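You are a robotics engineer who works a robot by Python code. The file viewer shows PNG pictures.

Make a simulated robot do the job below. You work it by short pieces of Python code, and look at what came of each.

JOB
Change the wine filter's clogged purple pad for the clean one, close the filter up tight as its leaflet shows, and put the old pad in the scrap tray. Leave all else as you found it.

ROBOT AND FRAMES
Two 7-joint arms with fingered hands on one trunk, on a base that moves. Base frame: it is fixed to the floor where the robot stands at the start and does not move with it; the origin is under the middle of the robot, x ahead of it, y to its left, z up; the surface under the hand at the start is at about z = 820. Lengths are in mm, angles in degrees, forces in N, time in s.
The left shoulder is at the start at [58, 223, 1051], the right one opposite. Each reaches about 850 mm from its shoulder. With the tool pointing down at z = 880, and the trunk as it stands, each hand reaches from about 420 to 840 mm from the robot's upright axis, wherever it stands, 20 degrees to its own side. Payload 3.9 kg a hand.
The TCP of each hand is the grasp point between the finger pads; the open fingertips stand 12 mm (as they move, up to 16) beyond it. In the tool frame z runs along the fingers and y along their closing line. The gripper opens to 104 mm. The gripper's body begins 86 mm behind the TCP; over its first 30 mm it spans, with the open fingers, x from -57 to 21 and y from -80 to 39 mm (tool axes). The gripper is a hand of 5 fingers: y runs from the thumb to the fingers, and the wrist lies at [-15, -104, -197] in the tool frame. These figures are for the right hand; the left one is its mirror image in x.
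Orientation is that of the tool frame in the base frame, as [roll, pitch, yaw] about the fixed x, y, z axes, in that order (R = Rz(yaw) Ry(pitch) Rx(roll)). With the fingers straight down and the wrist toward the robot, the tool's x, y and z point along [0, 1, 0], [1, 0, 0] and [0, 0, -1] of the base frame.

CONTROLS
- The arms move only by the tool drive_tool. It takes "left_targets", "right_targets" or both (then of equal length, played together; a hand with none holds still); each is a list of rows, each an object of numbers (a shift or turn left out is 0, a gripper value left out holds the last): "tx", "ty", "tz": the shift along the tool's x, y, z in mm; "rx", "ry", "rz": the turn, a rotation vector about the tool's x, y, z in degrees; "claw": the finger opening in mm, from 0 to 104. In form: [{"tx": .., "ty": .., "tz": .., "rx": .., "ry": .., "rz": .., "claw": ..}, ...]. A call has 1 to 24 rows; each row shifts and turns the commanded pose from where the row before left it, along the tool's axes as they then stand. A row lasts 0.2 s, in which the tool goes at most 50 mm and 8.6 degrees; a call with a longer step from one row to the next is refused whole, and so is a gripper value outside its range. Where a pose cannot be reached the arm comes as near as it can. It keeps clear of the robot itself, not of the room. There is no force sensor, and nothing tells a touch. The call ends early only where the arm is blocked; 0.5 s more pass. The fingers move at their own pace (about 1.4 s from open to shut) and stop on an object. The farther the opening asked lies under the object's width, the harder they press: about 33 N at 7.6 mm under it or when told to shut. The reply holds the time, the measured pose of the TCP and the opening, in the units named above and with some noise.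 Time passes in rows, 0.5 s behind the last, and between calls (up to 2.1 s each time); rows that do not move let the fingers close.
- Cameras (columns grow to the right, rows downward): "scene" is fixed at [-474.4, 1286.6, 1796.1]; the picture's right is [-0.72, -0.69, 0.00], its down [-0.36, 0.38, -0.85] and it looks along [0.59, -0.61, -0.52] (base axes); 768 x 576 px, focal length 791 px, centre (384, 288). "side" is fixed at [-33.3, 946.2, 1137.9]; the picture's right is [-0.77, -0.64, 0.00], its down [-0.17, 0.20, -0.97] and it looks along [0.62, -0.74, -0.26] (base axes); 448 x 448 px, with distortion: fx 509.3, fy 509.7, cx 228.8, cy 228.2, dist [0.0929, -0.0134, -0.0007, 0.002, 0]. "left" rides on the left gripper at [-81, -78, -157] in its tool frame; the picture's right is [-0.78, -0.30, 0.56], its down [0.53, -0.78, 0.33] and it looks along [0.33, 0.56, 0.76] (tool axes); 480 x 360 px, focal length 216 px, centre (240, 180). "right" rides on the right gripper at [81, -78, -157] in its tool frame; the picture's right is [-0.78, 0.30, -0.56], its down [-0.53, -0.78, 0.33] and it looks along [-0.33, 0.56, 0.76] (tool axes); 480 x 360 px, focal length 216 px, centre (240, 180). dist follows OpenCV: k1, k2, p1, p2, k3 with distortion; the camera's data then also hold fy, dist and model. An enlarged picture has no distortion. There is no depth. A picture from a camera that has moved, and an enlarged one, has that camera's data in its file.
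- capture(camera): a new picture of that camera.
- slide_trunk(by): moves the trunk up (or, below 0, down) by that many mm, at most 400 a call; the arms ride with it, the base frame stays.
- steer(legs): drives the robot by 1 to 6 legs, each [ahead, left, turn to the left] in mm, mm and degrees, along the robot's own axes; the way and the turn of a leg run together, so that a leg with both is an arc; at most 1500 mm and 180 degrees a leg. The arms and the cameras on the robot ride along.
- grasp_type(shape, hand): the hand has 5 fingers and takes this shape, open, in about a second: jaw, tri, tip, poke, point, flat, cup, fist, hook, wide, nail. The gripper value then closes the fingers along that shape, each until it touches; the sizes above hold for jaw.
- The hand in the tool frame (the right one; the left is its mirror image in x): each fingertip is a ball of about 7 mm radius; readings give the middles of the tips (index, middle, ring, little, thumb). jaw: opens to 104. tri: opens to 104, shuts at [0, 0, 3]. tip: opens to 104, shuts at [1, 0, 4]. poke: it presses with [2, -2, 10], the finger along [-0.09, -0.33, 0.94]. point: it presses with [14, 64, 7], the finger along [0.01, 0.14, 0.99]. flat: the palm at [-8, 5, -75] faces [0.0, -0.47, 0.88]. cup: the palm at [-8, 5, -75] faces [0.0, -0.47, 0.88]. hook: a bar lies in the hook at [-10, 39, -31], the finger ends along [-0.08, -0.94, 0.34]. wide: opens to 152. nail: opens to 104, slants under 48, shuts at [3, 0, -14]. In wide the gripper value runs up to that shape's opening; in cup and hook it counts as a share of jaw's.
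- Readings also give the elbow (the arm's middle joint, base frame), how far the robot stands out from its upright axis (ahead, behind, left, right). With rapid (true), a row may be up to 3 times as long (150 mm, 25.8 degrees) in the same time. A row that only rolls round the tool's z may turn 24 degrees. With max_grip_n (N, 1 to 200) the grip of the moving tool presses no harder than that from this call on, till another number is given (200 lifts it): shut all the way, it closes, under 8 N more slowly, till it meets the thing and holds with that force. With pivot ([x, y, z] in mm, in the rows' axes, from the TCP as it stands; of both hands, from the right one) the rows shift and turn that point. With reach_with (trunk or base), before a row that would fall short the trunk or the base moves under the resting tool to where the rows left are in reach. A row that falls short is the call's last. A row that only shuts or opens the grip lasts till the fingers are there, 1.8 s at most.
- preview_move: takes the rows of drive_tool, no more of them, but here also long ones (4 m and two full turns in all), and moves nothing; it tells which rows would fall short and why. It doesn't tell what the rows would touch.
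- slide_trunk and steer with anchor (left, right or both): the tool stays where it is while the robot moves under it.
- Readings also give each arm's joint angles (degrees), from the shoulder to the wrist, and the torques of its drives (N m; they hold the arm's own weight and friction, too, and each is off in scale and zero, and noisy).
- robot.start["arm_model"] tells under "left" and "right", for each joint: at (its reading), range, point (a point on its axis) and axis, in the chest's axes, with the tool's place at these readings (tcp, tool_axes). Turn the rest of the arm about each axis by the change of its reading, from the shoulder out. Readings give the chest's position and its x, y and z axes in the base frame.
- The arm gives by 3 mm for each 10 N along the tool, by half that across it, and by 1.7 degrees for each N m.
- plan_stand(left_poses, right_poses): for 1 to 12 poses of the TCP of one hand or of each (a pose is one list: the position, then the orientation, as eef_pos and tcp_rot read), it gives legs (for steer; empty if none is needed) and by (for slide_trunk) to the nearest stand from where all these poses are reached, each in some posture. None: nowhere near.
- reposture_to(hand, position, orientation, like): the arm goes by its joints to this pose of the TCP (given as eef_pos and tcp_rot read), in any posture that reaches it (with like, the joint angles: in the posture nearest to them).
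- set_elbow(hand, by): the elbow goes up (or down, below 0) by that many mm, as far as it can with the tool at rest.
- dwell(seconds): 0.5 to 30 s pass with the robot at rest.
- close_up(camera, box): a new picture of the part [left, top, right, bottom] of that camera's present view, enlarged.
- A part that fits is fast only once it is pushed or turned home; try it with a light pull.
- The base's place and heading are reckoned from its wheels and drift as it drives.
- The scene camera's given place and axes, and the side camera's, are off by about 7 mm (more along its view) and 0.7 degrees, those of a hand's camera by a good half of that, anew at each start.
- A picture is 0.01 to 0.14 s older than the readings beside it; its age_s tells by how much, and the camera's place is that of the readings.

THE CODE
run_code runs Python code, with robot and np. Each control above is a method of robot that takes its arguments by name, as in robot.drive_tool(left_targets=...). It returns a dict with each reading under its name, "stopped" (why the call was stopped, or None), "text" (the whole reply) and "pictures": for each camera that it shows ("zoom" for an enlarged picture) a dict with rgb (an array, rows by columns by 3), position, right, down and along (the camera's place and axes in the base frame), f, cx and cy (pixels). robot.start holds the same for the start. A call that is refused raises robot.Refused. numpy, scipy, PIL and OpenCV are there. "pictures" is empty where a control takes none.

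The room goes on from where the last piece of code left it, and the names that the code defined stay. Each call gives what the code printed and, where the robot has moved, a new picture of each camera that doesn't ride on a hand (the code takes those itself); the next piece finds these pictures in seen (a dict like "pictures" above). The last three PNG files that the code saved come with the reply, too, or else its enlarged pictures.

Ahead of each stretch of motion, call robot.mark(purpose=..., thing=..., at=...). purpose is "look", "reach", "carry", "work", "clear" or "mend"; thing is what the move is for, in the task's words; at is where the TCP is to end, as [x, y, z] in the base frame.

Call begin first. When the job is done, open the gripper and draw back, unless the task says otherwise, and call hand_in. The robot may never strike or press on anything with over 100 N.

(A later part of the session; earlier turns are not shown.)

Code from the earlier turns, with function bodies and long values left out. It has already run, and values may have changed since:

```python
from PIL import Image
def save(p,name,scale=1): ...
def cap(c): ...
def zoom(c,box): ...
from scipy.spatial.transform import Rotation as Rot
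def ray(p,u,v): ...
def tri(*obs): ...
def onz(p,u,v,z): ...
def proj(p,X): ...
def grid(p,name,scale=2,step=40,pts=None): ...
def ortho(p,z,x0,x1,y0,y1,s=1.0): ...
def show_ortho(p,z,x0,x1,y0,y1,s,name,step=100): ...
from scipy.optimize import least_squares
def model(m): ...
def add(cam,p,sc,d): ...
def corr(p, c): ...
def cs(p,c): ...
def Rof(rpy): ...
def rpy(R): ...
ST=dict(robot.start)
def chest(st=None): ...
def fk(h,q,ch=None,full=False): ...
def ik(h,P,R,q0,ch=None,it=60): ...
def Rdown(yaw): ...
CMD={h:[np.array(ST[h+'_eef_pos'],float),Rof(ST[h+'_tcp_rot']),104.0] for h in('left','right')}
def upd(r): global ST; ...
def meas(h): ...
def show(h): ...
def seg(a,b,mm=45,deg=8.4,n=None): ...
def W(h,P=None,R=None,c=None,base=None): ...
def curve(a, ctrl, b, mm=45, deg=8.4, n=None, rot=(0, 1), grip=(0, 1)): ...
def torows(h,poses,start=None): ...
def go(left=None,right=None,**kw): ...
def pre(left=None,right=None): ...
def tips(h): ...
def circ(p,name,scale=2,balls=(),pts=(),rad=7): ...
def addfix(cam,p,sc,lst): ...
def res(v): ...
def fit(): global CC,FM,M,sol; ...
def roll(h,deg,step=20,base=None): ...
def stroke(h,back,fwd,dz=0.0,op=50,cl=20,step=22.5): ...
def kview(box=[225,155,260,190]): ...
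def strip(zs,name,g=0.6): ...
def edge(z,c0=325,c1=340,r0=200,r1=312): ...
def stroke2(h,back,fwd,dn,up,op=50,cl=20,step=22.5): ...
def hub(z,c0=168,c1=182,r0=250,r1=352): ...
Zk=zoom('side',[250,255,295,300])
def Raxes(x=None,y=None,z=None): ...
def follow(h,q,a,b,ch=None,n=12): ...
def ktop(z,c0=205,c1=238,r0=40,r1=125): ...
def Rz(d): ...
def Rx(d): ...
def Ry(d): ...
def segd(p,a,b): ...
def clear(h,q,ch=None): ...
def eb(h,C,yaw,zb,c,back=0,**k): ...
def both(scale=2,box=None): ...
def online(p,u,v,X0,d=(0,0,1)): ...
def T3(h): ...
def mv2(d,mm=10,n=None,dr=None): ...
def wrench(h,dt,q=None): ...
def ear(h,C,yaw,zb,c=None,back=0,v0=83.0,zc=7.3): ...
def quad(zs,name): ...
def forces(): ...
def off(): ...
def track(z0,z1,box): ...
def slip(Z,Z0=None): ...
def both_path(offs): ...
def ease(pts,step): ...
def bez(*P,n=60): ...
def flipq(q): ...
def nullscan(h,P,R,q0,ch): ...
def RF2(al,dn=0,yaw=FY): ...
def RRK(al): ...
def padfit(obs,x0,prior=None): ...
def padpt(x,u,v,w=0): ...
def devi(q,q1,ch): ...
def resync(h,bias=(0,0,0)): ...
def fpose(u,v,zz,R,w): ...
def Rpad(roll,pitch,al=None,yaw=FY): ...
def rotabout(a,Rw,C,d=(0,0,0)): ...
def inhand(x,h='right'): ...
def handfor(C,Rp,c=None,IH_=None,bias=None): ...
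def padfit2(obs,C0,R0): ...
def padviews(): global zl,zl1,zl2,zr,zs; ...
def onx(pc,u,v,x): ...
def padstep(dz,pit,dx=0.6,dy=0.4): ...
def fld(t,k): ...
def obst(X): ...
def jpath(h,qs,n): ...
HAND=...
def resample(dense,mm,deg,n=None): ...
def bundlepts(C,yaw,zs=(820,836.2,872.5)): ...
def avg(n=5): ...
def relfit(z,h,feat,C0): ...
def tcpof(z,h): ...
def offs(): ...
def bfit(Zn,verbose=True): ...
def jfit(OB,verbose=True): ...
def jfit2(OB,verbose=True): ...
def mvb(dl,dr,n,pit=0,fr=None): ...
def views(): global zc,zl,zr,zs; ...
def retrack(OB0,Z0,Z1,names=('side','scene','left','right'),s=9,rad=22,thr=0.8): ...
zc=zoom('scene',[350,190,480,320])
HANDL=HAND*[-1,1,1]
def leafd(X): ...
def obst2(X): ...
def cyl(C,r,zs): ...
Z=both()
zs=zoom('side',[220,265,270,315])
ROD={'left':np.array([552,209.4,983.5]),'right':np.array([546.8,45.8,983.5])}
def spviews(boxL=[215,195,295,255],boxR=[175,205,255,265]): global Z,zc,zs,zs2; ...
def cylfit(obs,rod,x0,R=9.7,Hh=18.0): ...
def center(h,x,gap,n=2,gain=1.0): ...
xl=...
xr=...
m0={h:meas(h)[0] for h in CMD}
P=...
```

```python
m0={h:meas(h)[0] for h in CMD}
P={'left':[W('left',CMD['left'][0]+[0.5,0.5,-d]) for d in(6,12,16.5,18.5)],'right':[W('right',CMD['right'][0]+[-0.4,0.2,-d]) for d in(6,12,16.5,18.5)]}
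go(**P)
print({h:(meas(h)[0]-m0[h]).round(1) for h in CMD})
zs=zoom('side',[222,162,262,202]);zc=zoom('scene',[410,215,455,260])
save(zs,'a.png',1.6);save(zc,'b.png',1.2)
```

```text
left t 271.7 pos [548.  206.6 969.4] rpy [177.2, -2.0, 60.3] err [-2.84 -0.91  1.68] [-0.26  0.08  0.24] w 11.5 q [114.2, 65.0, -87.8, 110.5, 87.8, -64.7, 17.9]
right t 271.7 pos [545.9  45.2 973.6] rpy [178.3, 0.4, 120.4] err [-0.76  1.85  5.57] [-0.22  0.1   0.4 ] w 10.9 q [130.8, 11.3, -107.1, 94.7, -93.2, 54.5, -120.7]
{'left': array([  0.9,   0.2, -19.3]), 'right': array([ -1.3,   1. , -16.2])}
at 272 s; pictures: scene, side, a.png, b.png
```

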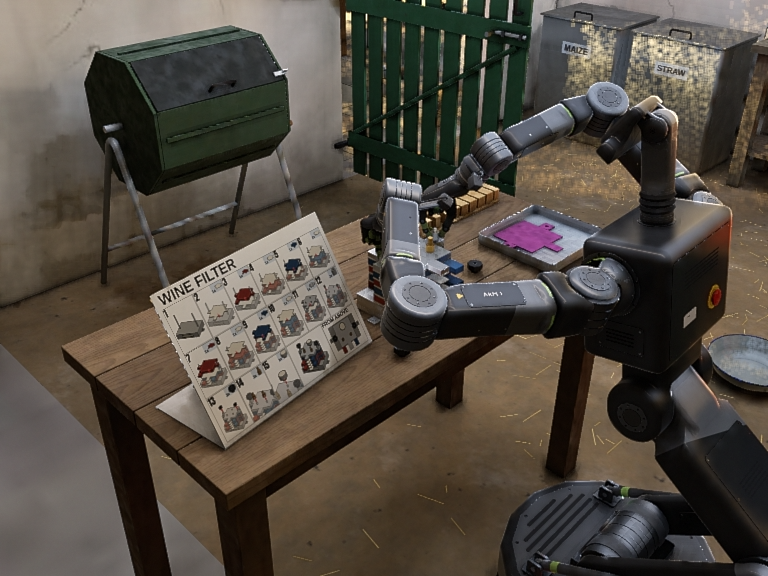

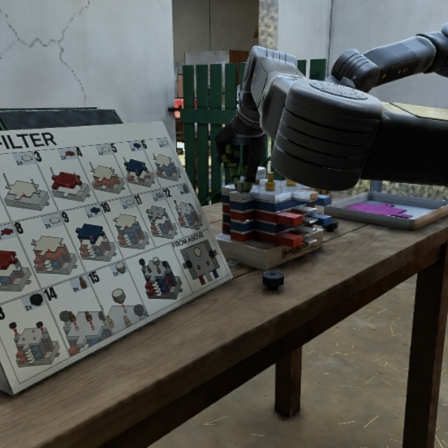

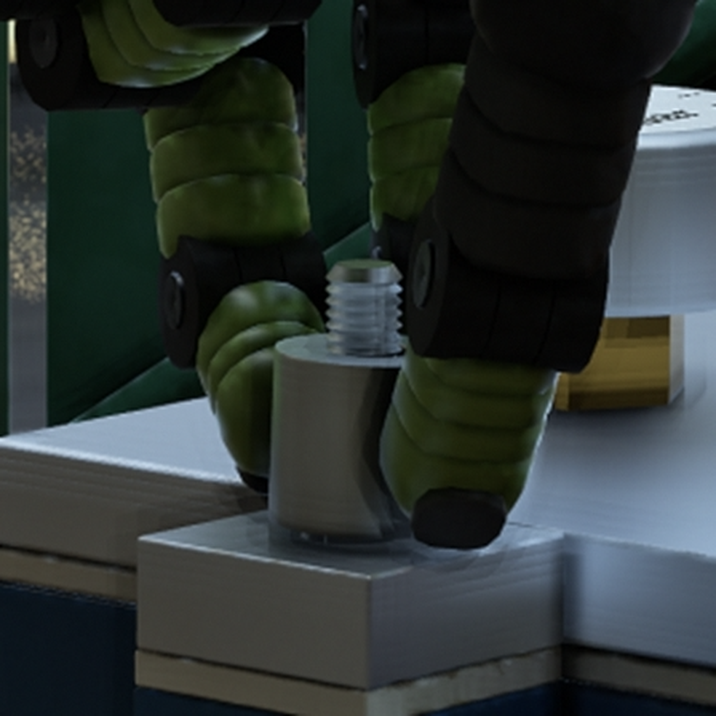

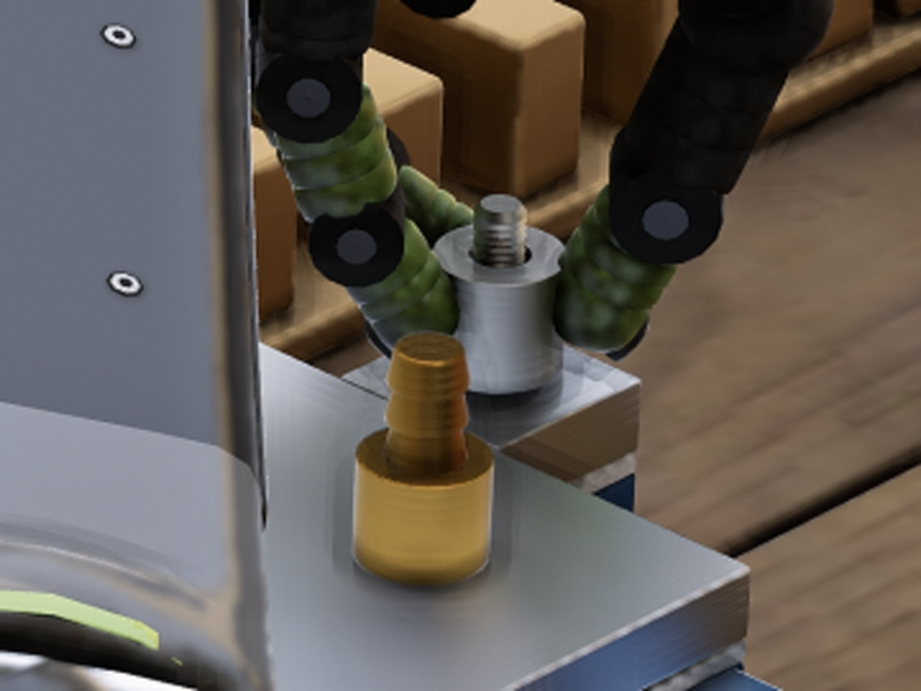

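```python
KN={'left':np.array([423.0,287.2,841.2]),'right':np.array([528.2,-92.2,841.2])};KY={'left':83.6,'right':99.5}
P={}
for h,bi in(('left',[-2,0,0.5]),('right',[1,0.8,4.5])):
    a=W(h,CMD[h][0]-[0,0,0.8 if h=='right' else 0],c=34);b=W(h,a[0]+[0,0,24],base=a)
    g=[KN[h]+[0,0,34]-bi,Rdown(KY[h]),52]
    ctrl=[b[0]+[0,0,50],[450,275,1030],g[0]+[0,0,110]] if h=='left' else [b[0]+[0,0,50],[535,-75,1030],g[0]+[0,0,100]]
    P[h]=[a,b]+curve(b,ctrl,g,n=7,rot=(0.1,0.8),grip=(0.3,0.8))
    q=np.array(ST[h+'_joint angles']);prev=CMD[h]
    for w in P[h]:
        q,e=ik(h,w[0],w[1],q);X=w[0]+(HANDL if h=='left' else HAND)@w[1].T
        print(w[0].round(0),q.round(0),round(e,1),obst2(X),round(np.linalg.norm(w[0]-prev[0])),clear(h,q)[:2]);prev=w
robot.mark(purpose='clear',thing='spacers',at=[float(v) for v in P['left'][1][0]])
go(left=P['left'][:1],right=P['right'][:1])
robot.mark(purpose='reach',thing='knobs',at=[float(v) for v in KN['left']])
go(left=P['left'][1:],right=P['right'][1:],max_grip_n=200)
Z=both()
ims=[np.asarray(circ(cs(z,h),None,1.6,[tips(h)[i] for i in(0,1,4)],[KN[h]+[0,0,3.8]])) for z,h in zip(Z,('left','right'))]
Image.fromarray(np.hstack(ims)).save('a.png')
zc=zoom('scene',[360,215,470,300]);save(zc,'b.png',1.5)
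```

```text
[551. 208. 968.] [114.  64. -88. 109.  88. -64.  17.] 0.0 [ 0.  0.  0. 60.] 0 (205, 211)
[551. 208. 992.] [116.  63. -87. 108.  90. -67.  16.] 0.0 [23.  0.  0. 68.] 24 (217, 231)
[ 532.  220. 1018.] [119.  66. -85. 109.  93. -72.  17.] 0.0 [50. 23. 12. 75.] 35 (246, 266)
[ 500.  241. 1020.] [121.  72. -85. 115.  92. -75.  22.] 0.0 [54. 26. 30. 69.] 37 (275, 288)
[ 471.  260. 1007.] [122.  78. -85. 121.  91. -76.  26.] 0.0 [53. 29. 49. 77.] 37 (296, 301)
[447. 274. 983.] [121.  84. -86. 127.  88. -76.  31.] 0.0 [54. 52. 67. 80.] 37 (306, 303)
[433. 283. 949.] [118.  88. -88. 132.  82. -74.  36.] 0.0 [64. 54. 72. 72.] 37 (303, 294)
[426. 286. 912.] [114.  91. -92. 135.  76. -70.  41.] 0.0 [61. 58. 79. 59.] 38 (291, 280)
[425. 287. 875.] [110.  92. -96. 136.  69. -65.  42.] 0.0 [62. 60. 80. 42.] 38 (273, 267)
[547.  43. 967.] [ 130.   11. -108.   95.  -94.   54. -120.] 0.0 [  0.   0.   0. 219.] 1 (393, 211)
[547.  43. 991.] [ 132.   11. -106.   93.  -91.   56. -123.] 0.0 [ 24.   0.   0. 221.] 24 (400, 232)
[ 544.   21. 1017.] [ 134.   15. -105.   94.  -88.   58. -125.] 0.0 [ 50.  23.  20. 246.] 34 (425, 262)
[ 540.  -14. 1018.] [ 136.   20. -106.   99.  -89.   60. -121.] 0.0 [ 65.  26.  56. 285.] 36 (454, 277)
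[ 536.  -47. 1003.] [ 137.   24. -109.  105.  -91.   60. -116.] 0.0 [ 84.  45.  91. 319.] 36 (475, 281)
[532. -72. 977.] [ 137.   27. -112.  109.  -96.   60. -109.] 0.0 [103.  71. 112. 345.] 36 (486, 274)
[529. -86. 943.] [ 135.   27. -115.  113. -101.   60. -101.] 0.0 [116.  80. 125. 360.] 36 (485, 259)
[528. -92. 907.] [ 132.   27. -118.  115. -107.   59.  -94.] 0.0 [118.  88. 133. 367.] 36 (478, 241)
[527. -93. 871.] [ 128.   26. -121.  116. -114.   58.  -90.] 0.0 [111.  89. 126. 366.] 37 (471, 226)
left t 273.4 pos [548.4 206.9 969. ] rpy [177.2, -2.0, 60.3] err [-2.44 -0.61  1.28] [-0.26  0.08  0.24] w 35.8 q [114.1, 65.0, -87.8, 110.4, 87.8, -64.6, 17.8]
right t 273.4 pos [546.2  45.2 971.1] rpy [178.3, 0.3, 120.3] err [-0.46  1.85  3.87] [-0.14  0.15  0.3 ] w 34.0 q [130.6, 11.3, -107.3, 94.9, -93.4, 54.4, -120.4]
left t 275.5 pos [423.7 286.2 875. ] rpy [179.7, -0.1, 83.9] err [-1.3 -1.   0.3] [ 0.07 -0.31  0.3 ] w 51.3 q [106.1, 92.1, -91.5, 137.1, 68.7, -65.3, 43.5]
right t 275.5 pos [530.8 -91.4 874.5] rpy [-179.9, 0.5, 100.1] err [3.6 1.6 3.8] [-0.51  0.01  0.6 ] w 50.3 q [129.1, 26.2, -119.9, 115.7, -112.5, 58.5, -91.4]
at 276 s; pictures: scene, side, a.png, b.png
```

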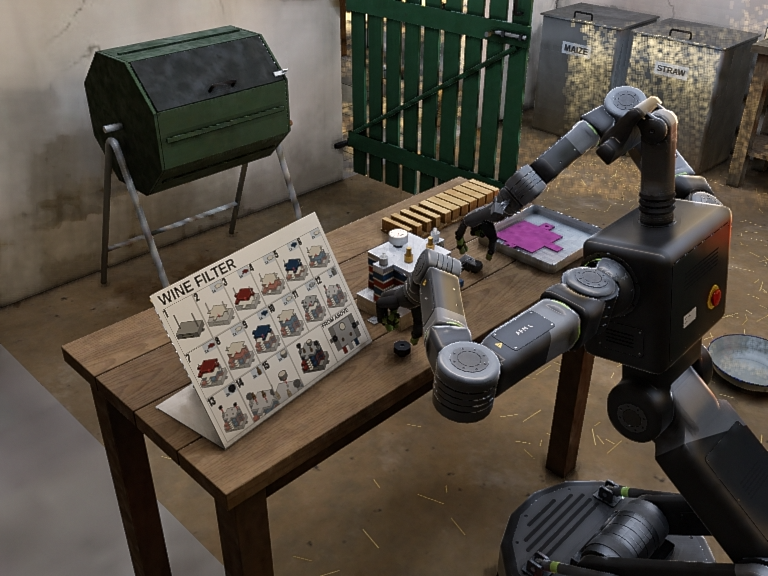

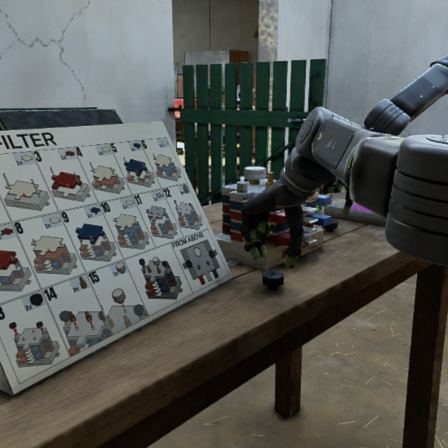

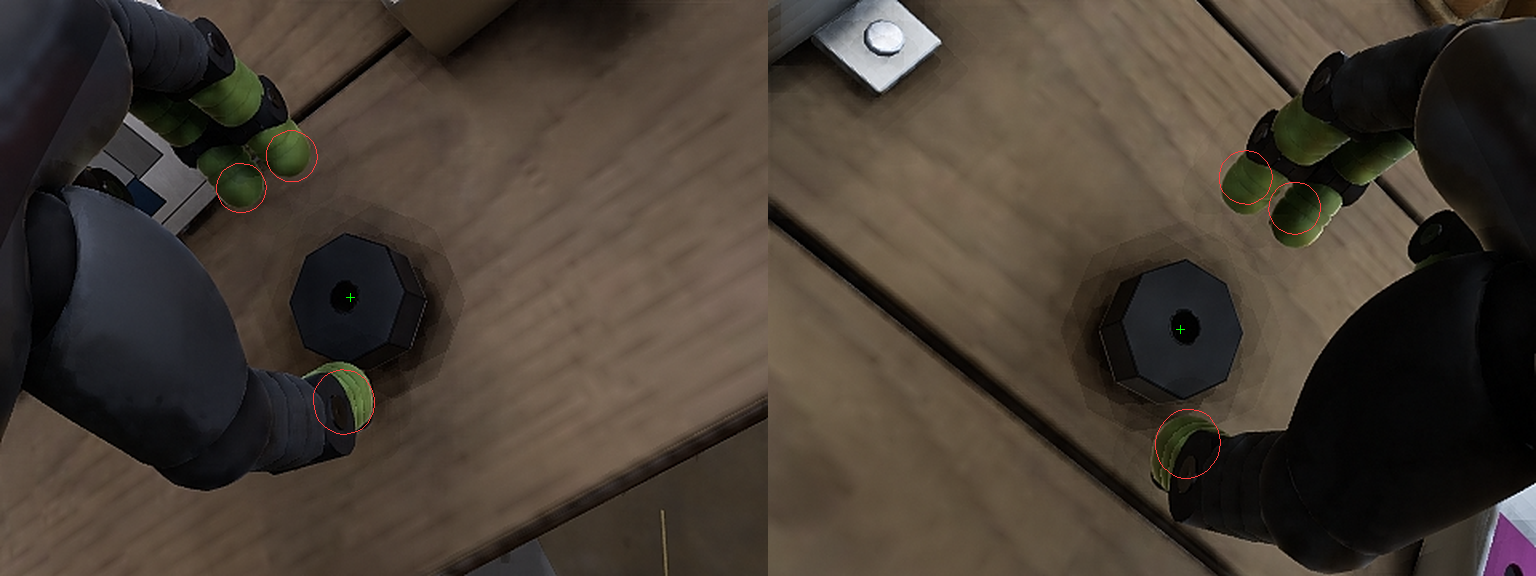

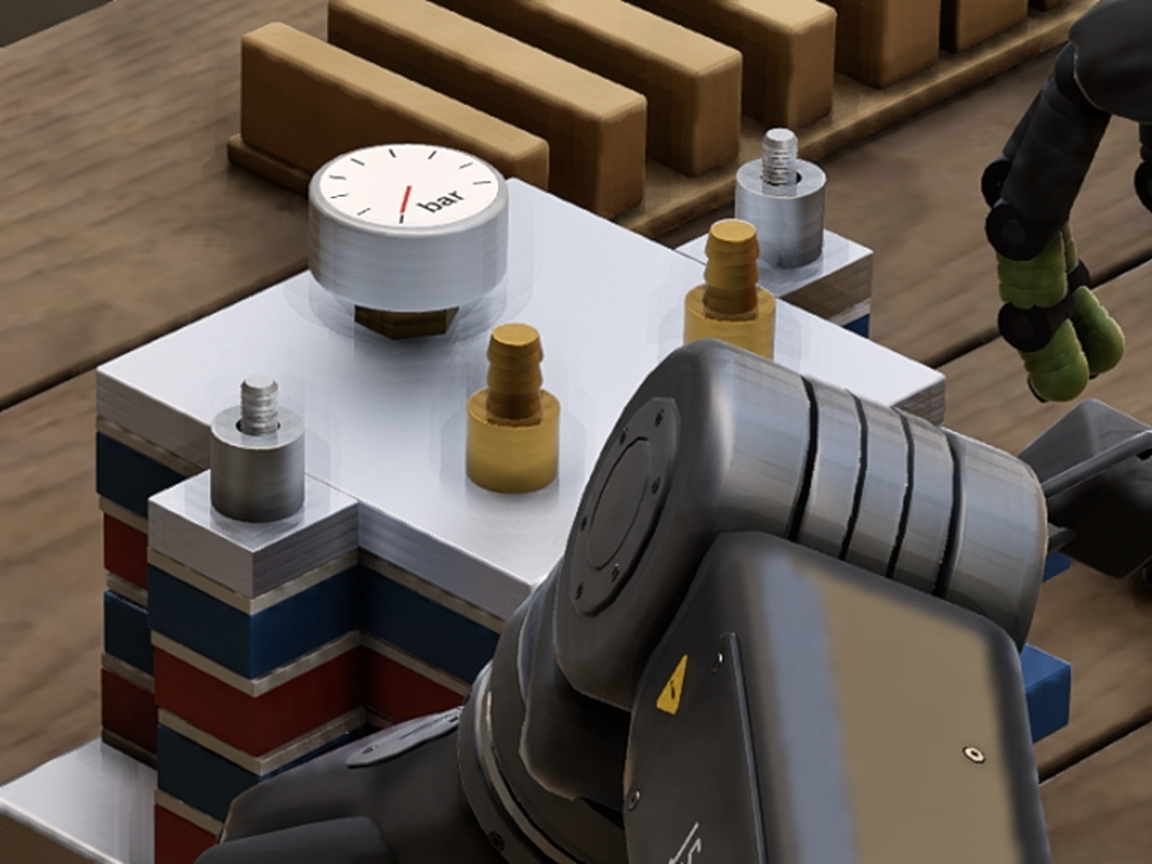

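```python
a=cs(Z[0],'left');b=cs(Z[1],'right');P={}
for h,p,c,V in(('left',a,(345,296),[(346,233),(388,247),(404,293),(385,344),(303,345),(289,301),(305,254)]),('right',b,(417,327),[(418,259),(458,283),(475,331),(459,380),(418,398),(373,376),(356,325),(375,276)])):
    C=onz(p,c[0]/1.6,c[1]/1.6,845);X=np.array([onz(p,u/1.6,v/1.6,844.5)-C for u,v in V])
    an=np.degrees(np.angle(np.exp(8j*np.arctan2(X[:,1],X[:,0])).mean()))/8
    print(h,C,'vertex angle',an%45,'r',np.linalg.norm(X[:,:2],axis=1).mean(),'grip yaw',(an+22.5)%45+np.array([45,90]))
```

```text
left [424.49 288.44 845.  ] vertex angle 14.402440044240736 r 18.74636427955519 grip yaw [ 81.9 126.9]
right [529.72 -92.94 845.  ] vertex angle 33.78840447647423 r 18.276160328513704 grip yaw [ 56.29 101.29]
at 276 s; pictures: none, as the robot has not moved
```

```python
KT={'left':(np.array([424.3,287.0,841.2]),81.8),'right':(np.array([529.5,-93.3,841.2]),100.8)}
P={}
for h in KT:
    bias=meas(h)[0]-CMD[h][0]+([-0.8,0.3,0] if h=='left' else [-1,-0.3,1])
    g=[KT[h][0]-bias,Rdown(KT[h][1]),48]
    P[h]=[[g[0]+[0,0,17],g[1],50],[g[0]+[0,0,5],g[1],48],g,[g[0],g[1],20]]
robot.mark(purpose='reach',thing='knobs',at=[float(v) for v in KT['left'][0]])
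go(**P,max_grip_n=200)
Z=both();KZ0=Z;K0m={h:meas(h) for h in CMD}
ims=[np.asarray(circ(cs(z,h),None,1.6,[tips(h)[i] for i in(0,1,4)],[meas(h)[0]*[1,1,0]+[0,0,845]])) for z,h in zip(Z,('left','right'))]
im=np.hstack(ims).astype(float);Image.fromarray((255*(im/255)**0.6).astype(np.uint8)).save('a.png')
zs=zoom('side',[248,252,298,302]);strip([zs],'b.png')
# yaw ranges at the rods from this stance
def yawscan(h,q0,y0,P):
    out=[]
    for s in(1,-1):
        q=np.array(q0,float);y=y0
        for k in range(60):
            qn,e=ik(h,P,Rdown(y+s*5),q)
            if e>0.5 or abs(qn-q).max()>25: break
            q=qn;y+=s*5
        out.append((y,q.round(0),clear(h,q)[0]))
    return out
print(yawscan('left',[117,63,-87,108,91,-68,17],60,np.array([552,209.4,996])))
print(yawscan('right',[132,11,-105,92,-89,57,-124],120,np.array([546.8,45.8,996])))
print(yawscan('left',[125,30,-95,100,95,-70,17],60,np.array([546.8,45.8,996])))
```

```text
left t 277.8 pos [423.8 286.2 841.2] rpy [179.9, 0.0, 82.2] err [-2.6 -1.5  0.3] [-0.01 -0.1   0.4 ] w 25.9 q [101.5, 92.2, -94.9, 136.5, 63.2, -59.3, 43.6]
right t 277.8 pos [528.4 -94.4 839.9] rpy [-179.8, 0.3, 101.4] err [1.5 0.2 3.5] [-0.33  0.14  0.6 ] w 25.5 q [124.7, 26.3, -121.7, 116.0, -119.0, 56.8, -89.1]
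[(230, array([ 138.,   13., -143.,   63.,  133., -114.,  164.]), 213), (-65, array([ 132.,   21., -143.,   50.,  161., -114., -140.]), 133)]
[(150, array([ 122.,   15.,  -96.,   85.,  -75.,   56., -169.]), 407), (20, array([ 130.,  -22., -112.,   47.,  -76.,  112.,  -52.]), 254)]
[(60, array([125.,  30., -95., 100.,  95., -70.,  17.]), 282), (-75, array([ 125.,    6., -123.,   45.,  157., -114., -128.]), 247)]
at 278 s; pictures: scene, side, a.png, b.png
```

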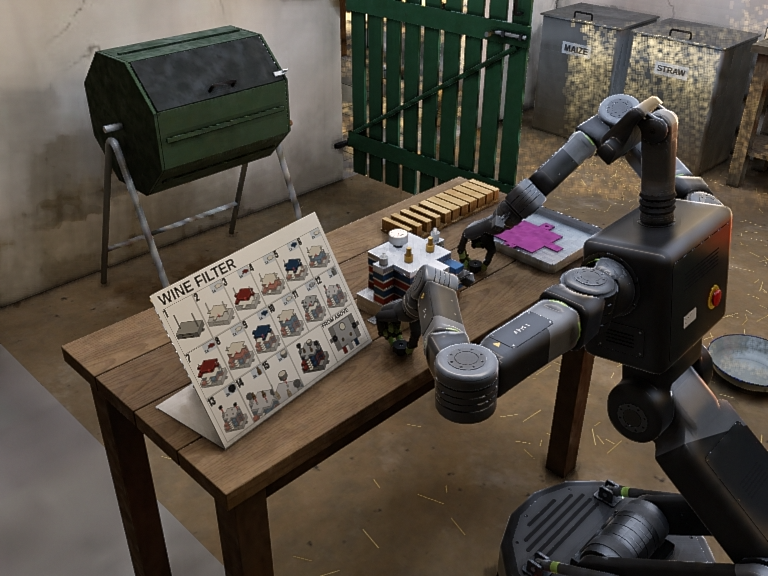

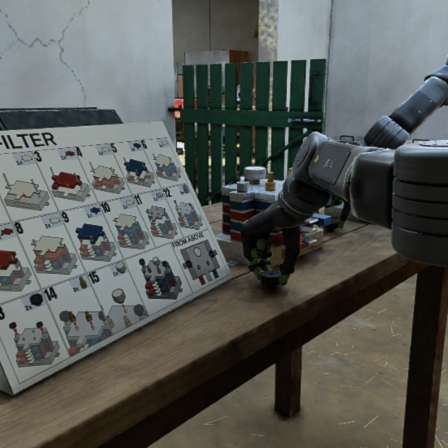

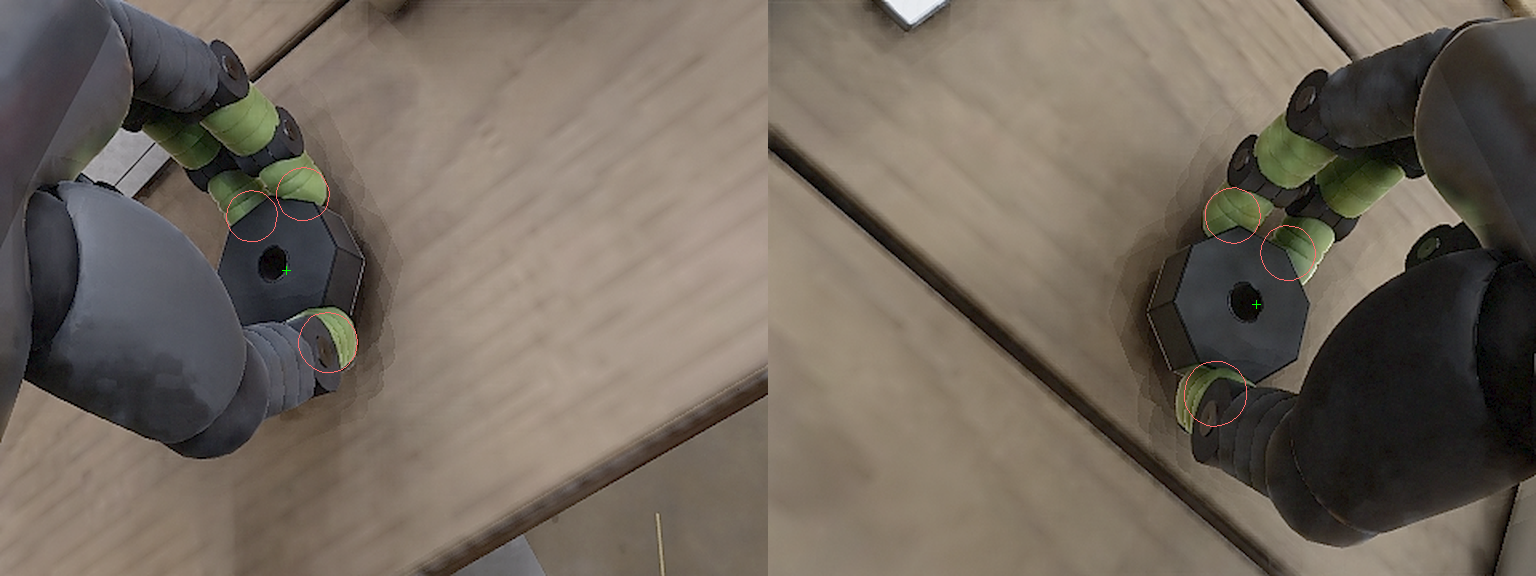

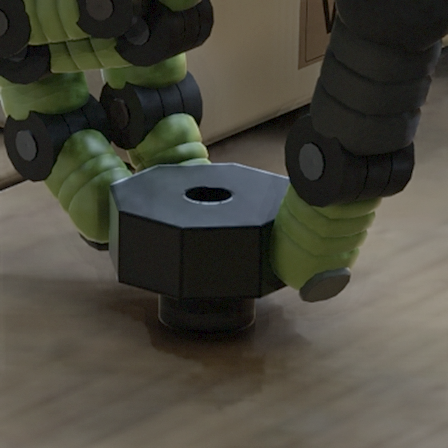

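```python
P={}
def yawpath(a,pts,y0,y1,rot=(0,1),c=None):
    n=len(pts);out=[]
    for i,p in enumerate(pts):
        f=np.clip(((i+1)/n-rot[0])/(rot[1]-rot[0]),0,1);out.append([np.array(p,float),Rdown(y0+(y1-y0)*f),a[2] if c is None else c])
    return out
a=W('left',CMD['left'][0]+[0,0,14]);g=ROD['left']+[0,0,20.5+10]-[-2.5,0,1.5]
pts=[w[0] for w in curve(a,[a[0]+[0,0,140],[450,260,1070],g+[-25,12,40]],[g,a[1],20],n=17)]
P['left']=[a]+yawpath(a,pts,81.8,201,(0.17,1))
a=W('right',CMD['right'][0]+[0,0,14]);g=np.array([538,-85,1000.])
pts=[w[0] for w in curve(a,[],[g,a[1],20],n=8)]
P['right']=[a]+yawpath(a,pts,100.8,148,(0.1,1))
for h in P:
    q=np.array(ST[h+'_joint angles']);prev=CMD[h]
    for w in P[h]:
        q,e=ik(h,w[0],w[1],q);X=w[0]+(HANDL if h=='left' else HAND)@w[1].T
        print(w[0].round(0),q.round(0),round(e,1),obst2(X),round(np.linalg.norm(w[0]-prev[0])),clear(h,q)[:2]);prev=w
P['right']+=[P['right'][-1]]*(len(P['left'])-len(P['right']))
pre(**P)
```

```text
[426. 288. 855.] [103.  92. -93. 135.  67. -61.  41.] 0.0 [60. 59. 79. 30.] 14 (262, 261)
[427. 288. 872.] [105.  92. -91. 135.  70. -63.  40.] 0.0 [60. 59. 79. 39.] 18 (270, 266)
[427. 287. 890.] [107.  92. -89. 135.  73. -66.  39.] 0.0 [60. 58. 78. 47.] 18 (278, 271)
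[428. 286. 907.] [109.  91. -87. 135.  76. -69.  40.] 0.0 [60. 57. 77. 55.] 18 (286, 277)
[429. 285. 925.] [111.  88. -85. 136.  74. -77.  51.] 0.0 [68. 56. 83. 64.] 18 (297, 281)
[432. 283. 942.] [113.  84. -83. 136.  73. -85.  61.] 0.0 [73. 58. 90. 73.] 18 (305, 284)
[434. 280. 959.] [115.  79. -82. 135.  73. -93.  71.] 0.0 [67. 65. 95. 79.] 18 (312, 286)
[439. 277. 976.] [ 117.   74.  -81.  133.   74. -101.   80.] 0.0 [59. 73. 97. 82.] 18 (317, 288)
[444. 273. 992.] [ 119.   69.  -81.  130.   75. -108.   88.] 0.0 [53. 72. 96. 86.] 18 (320, 290)
[ 451.  268. 1007.] [ 122.   63.  -84.  126.   77. -114.   97.] 0.0 [52. 72. 84. 89.] 18 (320, 290)
[ 460.  262. 1021.] [ 135.   58.  -98.  122.   82. -113.  106.] 0.0 [58. 68. 70. 90.] 18 (318, 290)
[ 472.  254. 1032.] [ 139.   52. -104.  116.   86. -114.  114.] 0.0 [66. 64. 55. 90.] 18 (312, 288)
[ 485.  246. 1039.] [ 142.   46. -109.  110.   90. -114.  120.] 0.0 [71. 59. 42. 87.] 17 (304, 285)
[ 500.  237. 1042.] [ 143.   40. -114.  103.   94. -114.  127.] 0.0 [74. 51. 37. 82.] 17 (294, 280)
[ 516.  229. 1040.] [ 143.   35. -117.   96.   98. -114.  132.] 0.0 [72. 45. 33. 77.] 18 (284, 272)
[ 530.  221. 1034.] [ 142.   29. -121.   89.  102. -114.  137.] 0.0 [66. 39. 26. 72.] 18 (272, 260)
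[ 544.  215. 1025.] [ 140.   25. -124.   82.  107. -114.  142.] 0.0 [57. 30. 17. 67.] 18 (259, 248)
[ 554.  209. 1012.] [ 138.   21. -127.   75.  111. -114.  147.] 0.0 [44. 18.  4. 65.] 17 (246, 237)
[527. -95. 850.] [ 126.   27. -121.  116. -118.   57.  -89.] 0.0 [103.  89. 126. 365.] 14 (470, 222)
[528. -93. 869.] [ 128.   27. -120.  116. -114.   57.  -93.] 0.0 [114.  87. 130. 366.] 19 (474, 228)
[530. -92. 888.] [ 130.   29. -119.  115. -110.   53. -103.] 0.0 [110.  79. 125. 359.] 19 (486, 240)
[531. -91. 906.] [ 131.   31. -119.  114. -104.   49. -114.] 0.0 [104.  72. 119. 353.] 19 (496, 252)
[532. -90. 925.] [ 133.   32. -117.  112.  -97.   47. -127.] 0.0 [ 99.  66. 113. 347.] 19 (505, 265)
[534. -89. 944.] [ 133.   34. -115.  109.  -89.   46. -140.] 0.0 [100.  61. 108. 343.] 19 (513, 277)
[535. -87. 963.] [ 132.   35. -112.  106.  -81.   47. -153.] 0.0 [104.  63. 104. 341.] 19 (520, 290)
[537. -86. 981.] [ 131.   35. -109.  103.  -74.   49. -166.] 0.0 [101.  68. 105. 339.] 19 (526, 304)
[ 538.  -85. 1000.] [ 102.   33.  -66.   99.  -90.   78. -171.] 1.0 [103.  66. 110. 339.] 19 (530, 317)
every row is in reach
left fingertips at the last pose, as now bent (base frame): [[553.0, 231.0, 1011.0], [536.0, 227.0, 1011.0], [531.0, 193.0, 1075.0], [521.0, 188.0, 1081.0], [560.0, 191.0, 1012.0]]
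right fingertips at the last pose, as now bent (base frame): [[541.0, -59.0, 1000.0], [556.0, -71.0, 1001.0], [556.0, -102.0, 1066.0], [565.0, -107.0, 1072.0], [528.0, -101.0, 1003.0]]
at 278 s; pictures: scene, side
```

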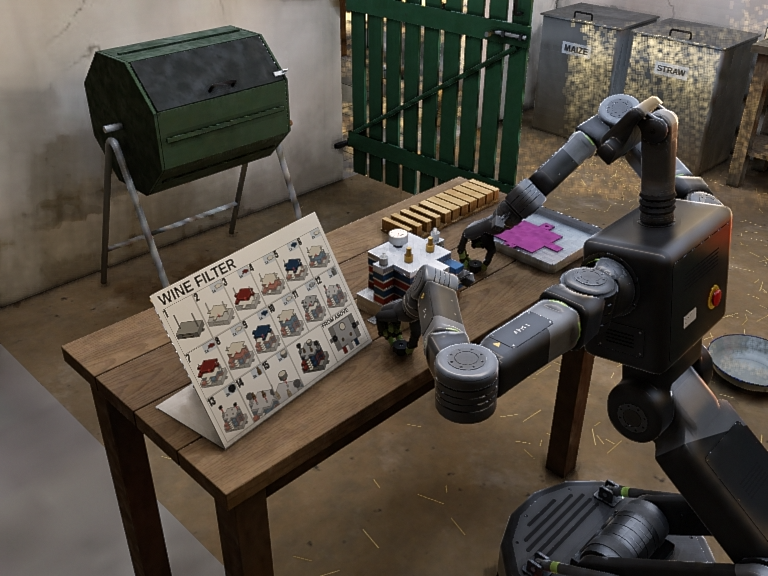

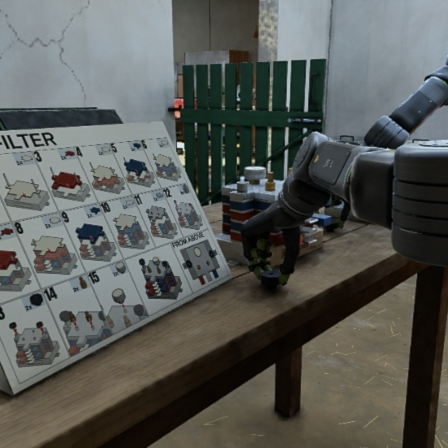

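```python
a=W('right',CMD['right'][0]+[0,0,14]);g=np.array([538,-85,1000.])
pts=[w[0] for w in curve(a,[],[g,a[1],20],n=8)]
P['right']=[a]+yawpath(a,pts,100.8,122,(0.1,1))
robot.mark(purpose='carry',thing='left knob',at=[552.0,209.4,999.0])
go(**P)
def knviews(h):
    global Zk,zs,zc
    Zk=zoom(h,[205,180,305,255] if h=='left' else [170,185,270,260])
    im=np.asarray(circ(cs(Zk,h),None,2,[],[ROD[h],ROD[h]-[0,0,9.5],ROD[h]-[0,0,27.5]])).astype(float);Image.fromarray((255*(im/255)**0.6).astype(np.uint8)).save('a.png')
    zs=zoom('side',[222,150,262,190] if h=='left' else [273,142,313,182])
    im=np.asarray(circ(cs(zs,'side'),None,2,[],[ROD[h]])).astype(float);Image.fromarray((255*(im/255)**0.6).astype(np.uint8)).save('b.png')
    zc=zoom('scene',[360,228,408,264] if h=='left' else [412,205,460,241])
    im=np.asarray(circ(cs(zc,'scene'),None,1.3,[],[ROD[h]])).astype(float);Image.fromarray((255*(im/255)**0.6).astype(np.uint8)).save('c.png')
knviews('left')
```

```text
left t 282.6 pos [ 553.4  208.9 1013. ] rpy [-180.0, 0.4, -159.0] err [-1.1 -0.5  0.5] [ 0.14 -0.37 -0.  ] w 25.8 q [137.5, 21.9, -125.1, 76.5, 109.9, -115.1, 148.9]
right t 282.6 pos [ 539.5  -84.5 1004.5] rpy [-179.9, 0.1, 122.8] err [1.5 0.5 4.5] [-0.14  0.03  0.8 ] w 27.2 q [136.5, 32.1, -109.5, 105.2, -83.8, 54.9, -137.5]
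at 283 s; pictures: scene, side, a.png, b.png, c.png
```

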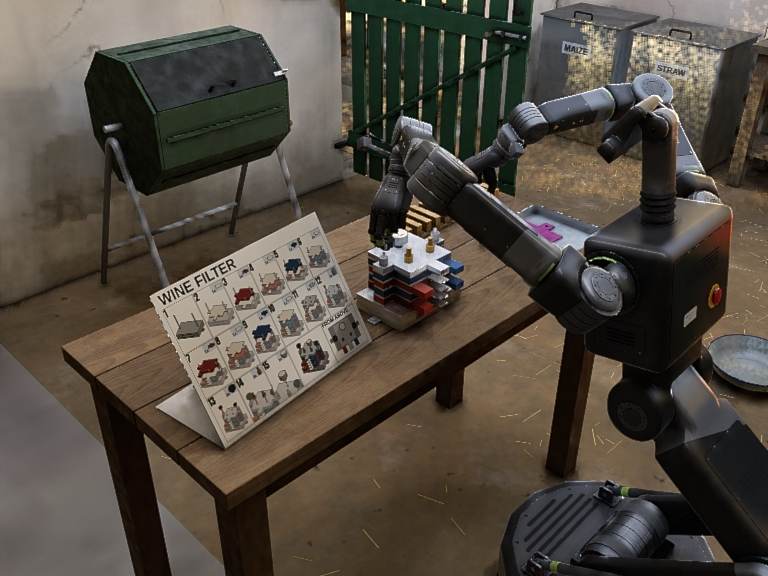

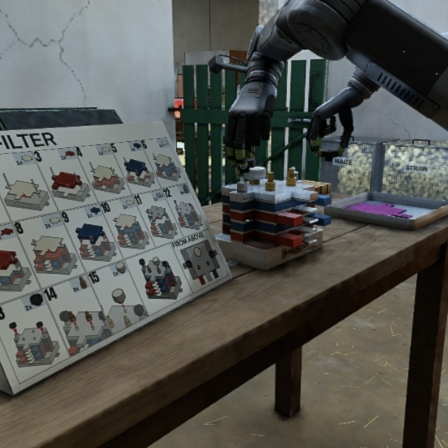

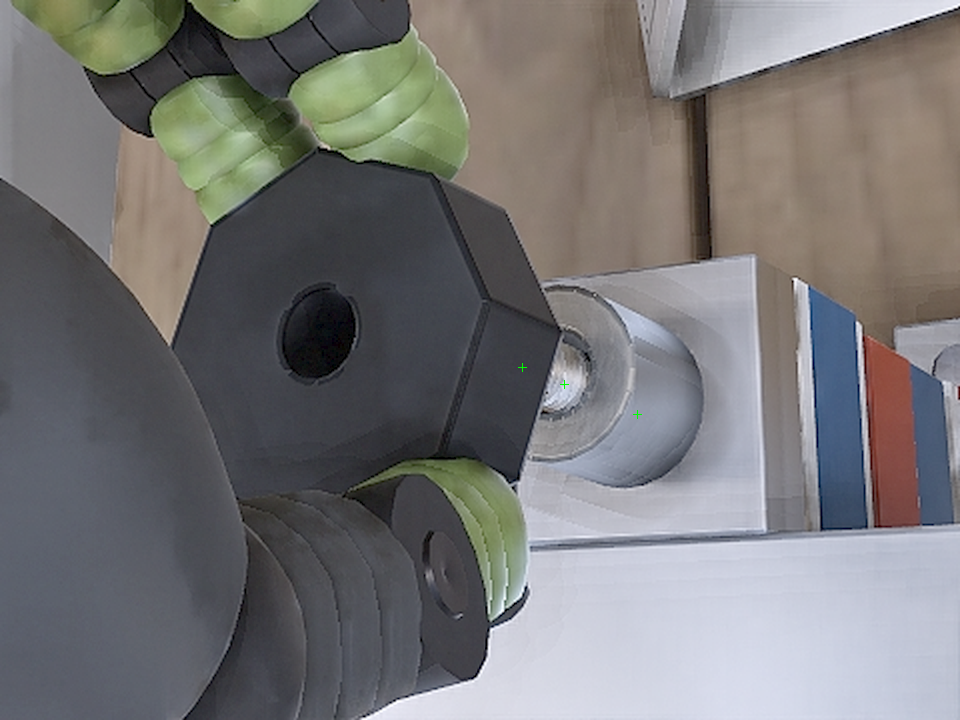

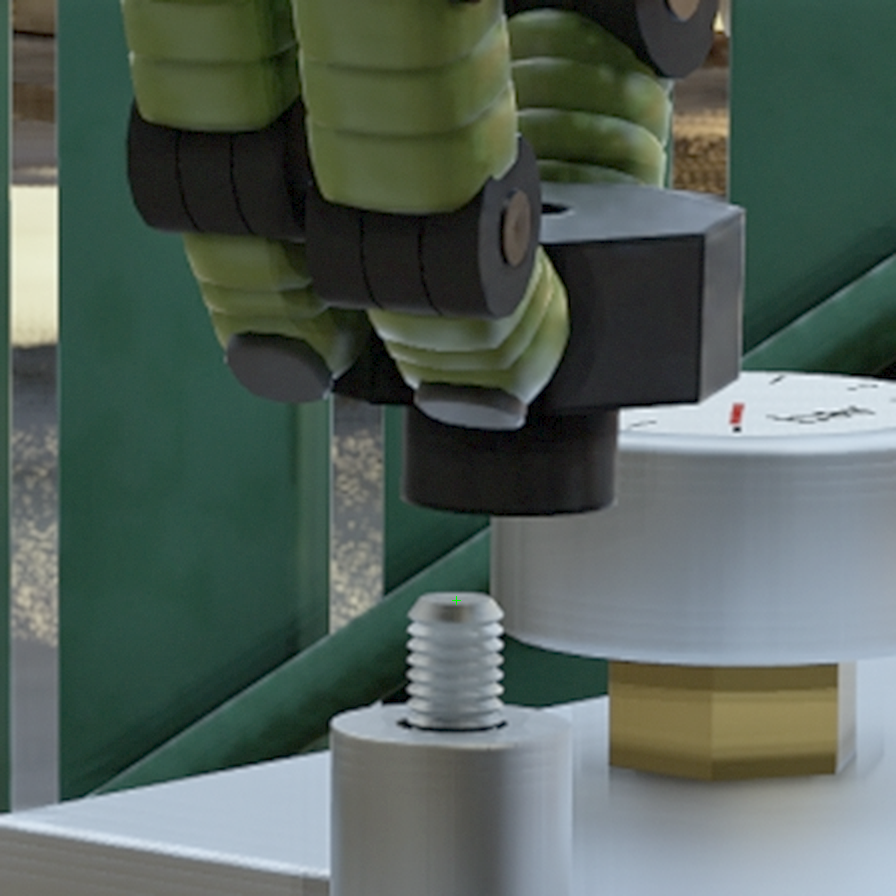

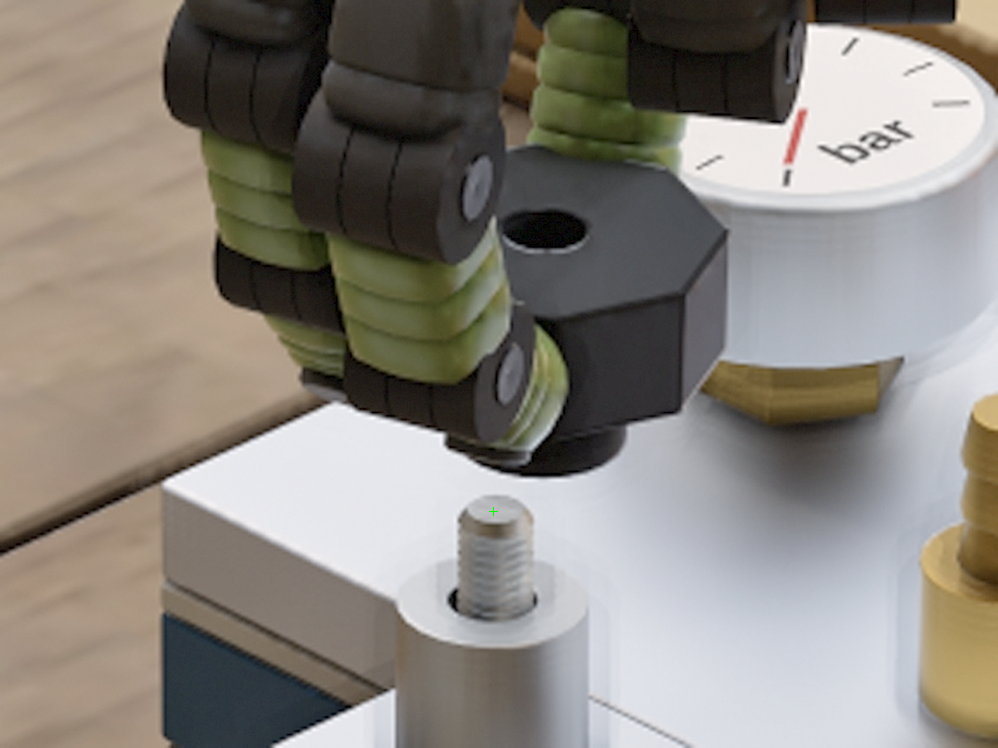

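```python
def knobfit(obs,rod,x0):
    Rv,Rb,Hk,Hb=18.7,9.05,24.2,9.6
    def f(x):
        R=Rot.from_rotvec([-x[4],x[3],0]).as_matrix()@Rz(x[5]);ax=R[:,2];B=x[:3];r=[]
        for i,(p,sc,d) in enumerate(obs):
            sh=x[6+2*i:8+2*i];dist=np.linalg.norm(B-p['position']);k=p['f']/((B-p['position'])@p['along'])
            def ry(uv): return ray(p,uv[0]/sc+sh[0]*k,uv[1]/sc+sh[1]*k)
            def ld(o,dd,P,a): n=np.cross(dd,a);return abs((P-o)@n)/np.linalg.norm(n)
            def pe(P,uv): return (proj(p,P)-np.array(uv)/sc)/k-sh
            for key,hh in(('vt',Hk-0.3),('vb',Hb+0.3)):
                V=[B+R@np.array([Rv*np.cos(t),Rv*np.sin(t),hh]) for t in np.arange(8)*np.pi/4]
                for uv in d.get(key,[]): r+=list(min((pe(P,uv) for P in V),key=np.linalg.norm))
            for uv in d.get('bot',[]):
                o,dd=ry(uv);t=np.linspace(0,2*np.pi,720)[:,None];X=B+Rb*(np.cos(t)*R[:,0]+np.sin(t)*R[:,1])-o
                Xp=o+dd*((B-o)@ax)/(dd@ax);r.append(np.sign(np.linalg.norm(Xp-B)-Rb)*np.linalg.norm(np.cross(X,dd),axis=1).min())
            for key,P,w in(('tc',B+ax*Hk,1),('rc',rod,1),('sc',rod-[0,0,9.7],0.6)):
                for uv in d.get(key,[]): r+=list(pe(P,uv)*w)
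            for uv in d.get('sil',[]): o,dd=ry(uv);r.append(ld(o,dd,B,ax)-Rb)
            for uv in d.get('rod',[]): o,dd=ry(uv);r.append(ld(o,dd,rod,np.array([0,0,1.]))-4.0)
            r+=list(sh*0.1)
        r+=list(x[3:5]*2)
        return np.array(r)
    best=None
    for y0 in(0,15,30):
        s=least_squares(f,np.r_[x0,0,0,y0,np.zeros(2*len(obs))],x_scale=np.r_[1,1,1,.05,.05,3,np.ones(2*len(obs))])
        if best is None or s.cost<best.cost: best=s
    x=best.x;print('rms',np.std(best.fun).round(2),'bottom-rod',x[:3]-rod,'tilt',np.degrees(x[3:5]),'vertex yaw',x[5]%45,'sh',x[6:]);return x
xk=knobfit([(cs(Zk,'left'),2,dict(tc=[(319,333)],vt=[(319,149),(437,178),(485,301),(212,224)],vb=[(504,210),(559,331)],sc=[(555,373)])),
 (cs(zs,'side'),2,dict(sil=[(405,440),(403,497),(617,420),(615,500)],bot=[(510,516)],vt=[(703,235),(745,208)],vb=[(700,401),(741,372)],rod=[(407,660),(503,660)],rc=[(456,600)])),
 (cs(zc,'scene'),1.3,dict(tc=[(546,230)],vt=[(684,295),(728,232),(665,166),(530,144)],vb=[(680,412),(725,347)],bot=[(545,476)],sil=[(627,435)],rod=[(458,580),(534,580)],rc=[(495,510)]))],ROD['left'],[550,205,992])
p,R=meas('left');print('knob axis in tool',R.T@(xk[:3]-p))
```

```text
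rms 0.22 bottom-rod [-2.6  -3.92  8.2 ] tilt [-1.55  0.43] vertex yaw 1.6218050106777917 sh [ 1.04  0.98  0.08  0.24 -0.17  0.1 ]
knob axis in tool [ 5.11 -1.76 21.27]
at 283 s; pictures: none, as the robot has not moved
```

```python
go(left=center('left',xk,2.2))
knviews('left')
```

```text
left t 284.2 pos [ 554.3  213.2 1007.5] rpy [179.4, -1.0, -158.5] err [-3.38  0.04  1.09] [-0.23 -0.4   0.5 ] w 25.5 q [136.3, 21.8, -125.6, 75.0, 109.6, -115.7, 147.5]
at 284 s; pictures: scene, side, a.png, b.png, c.png
```

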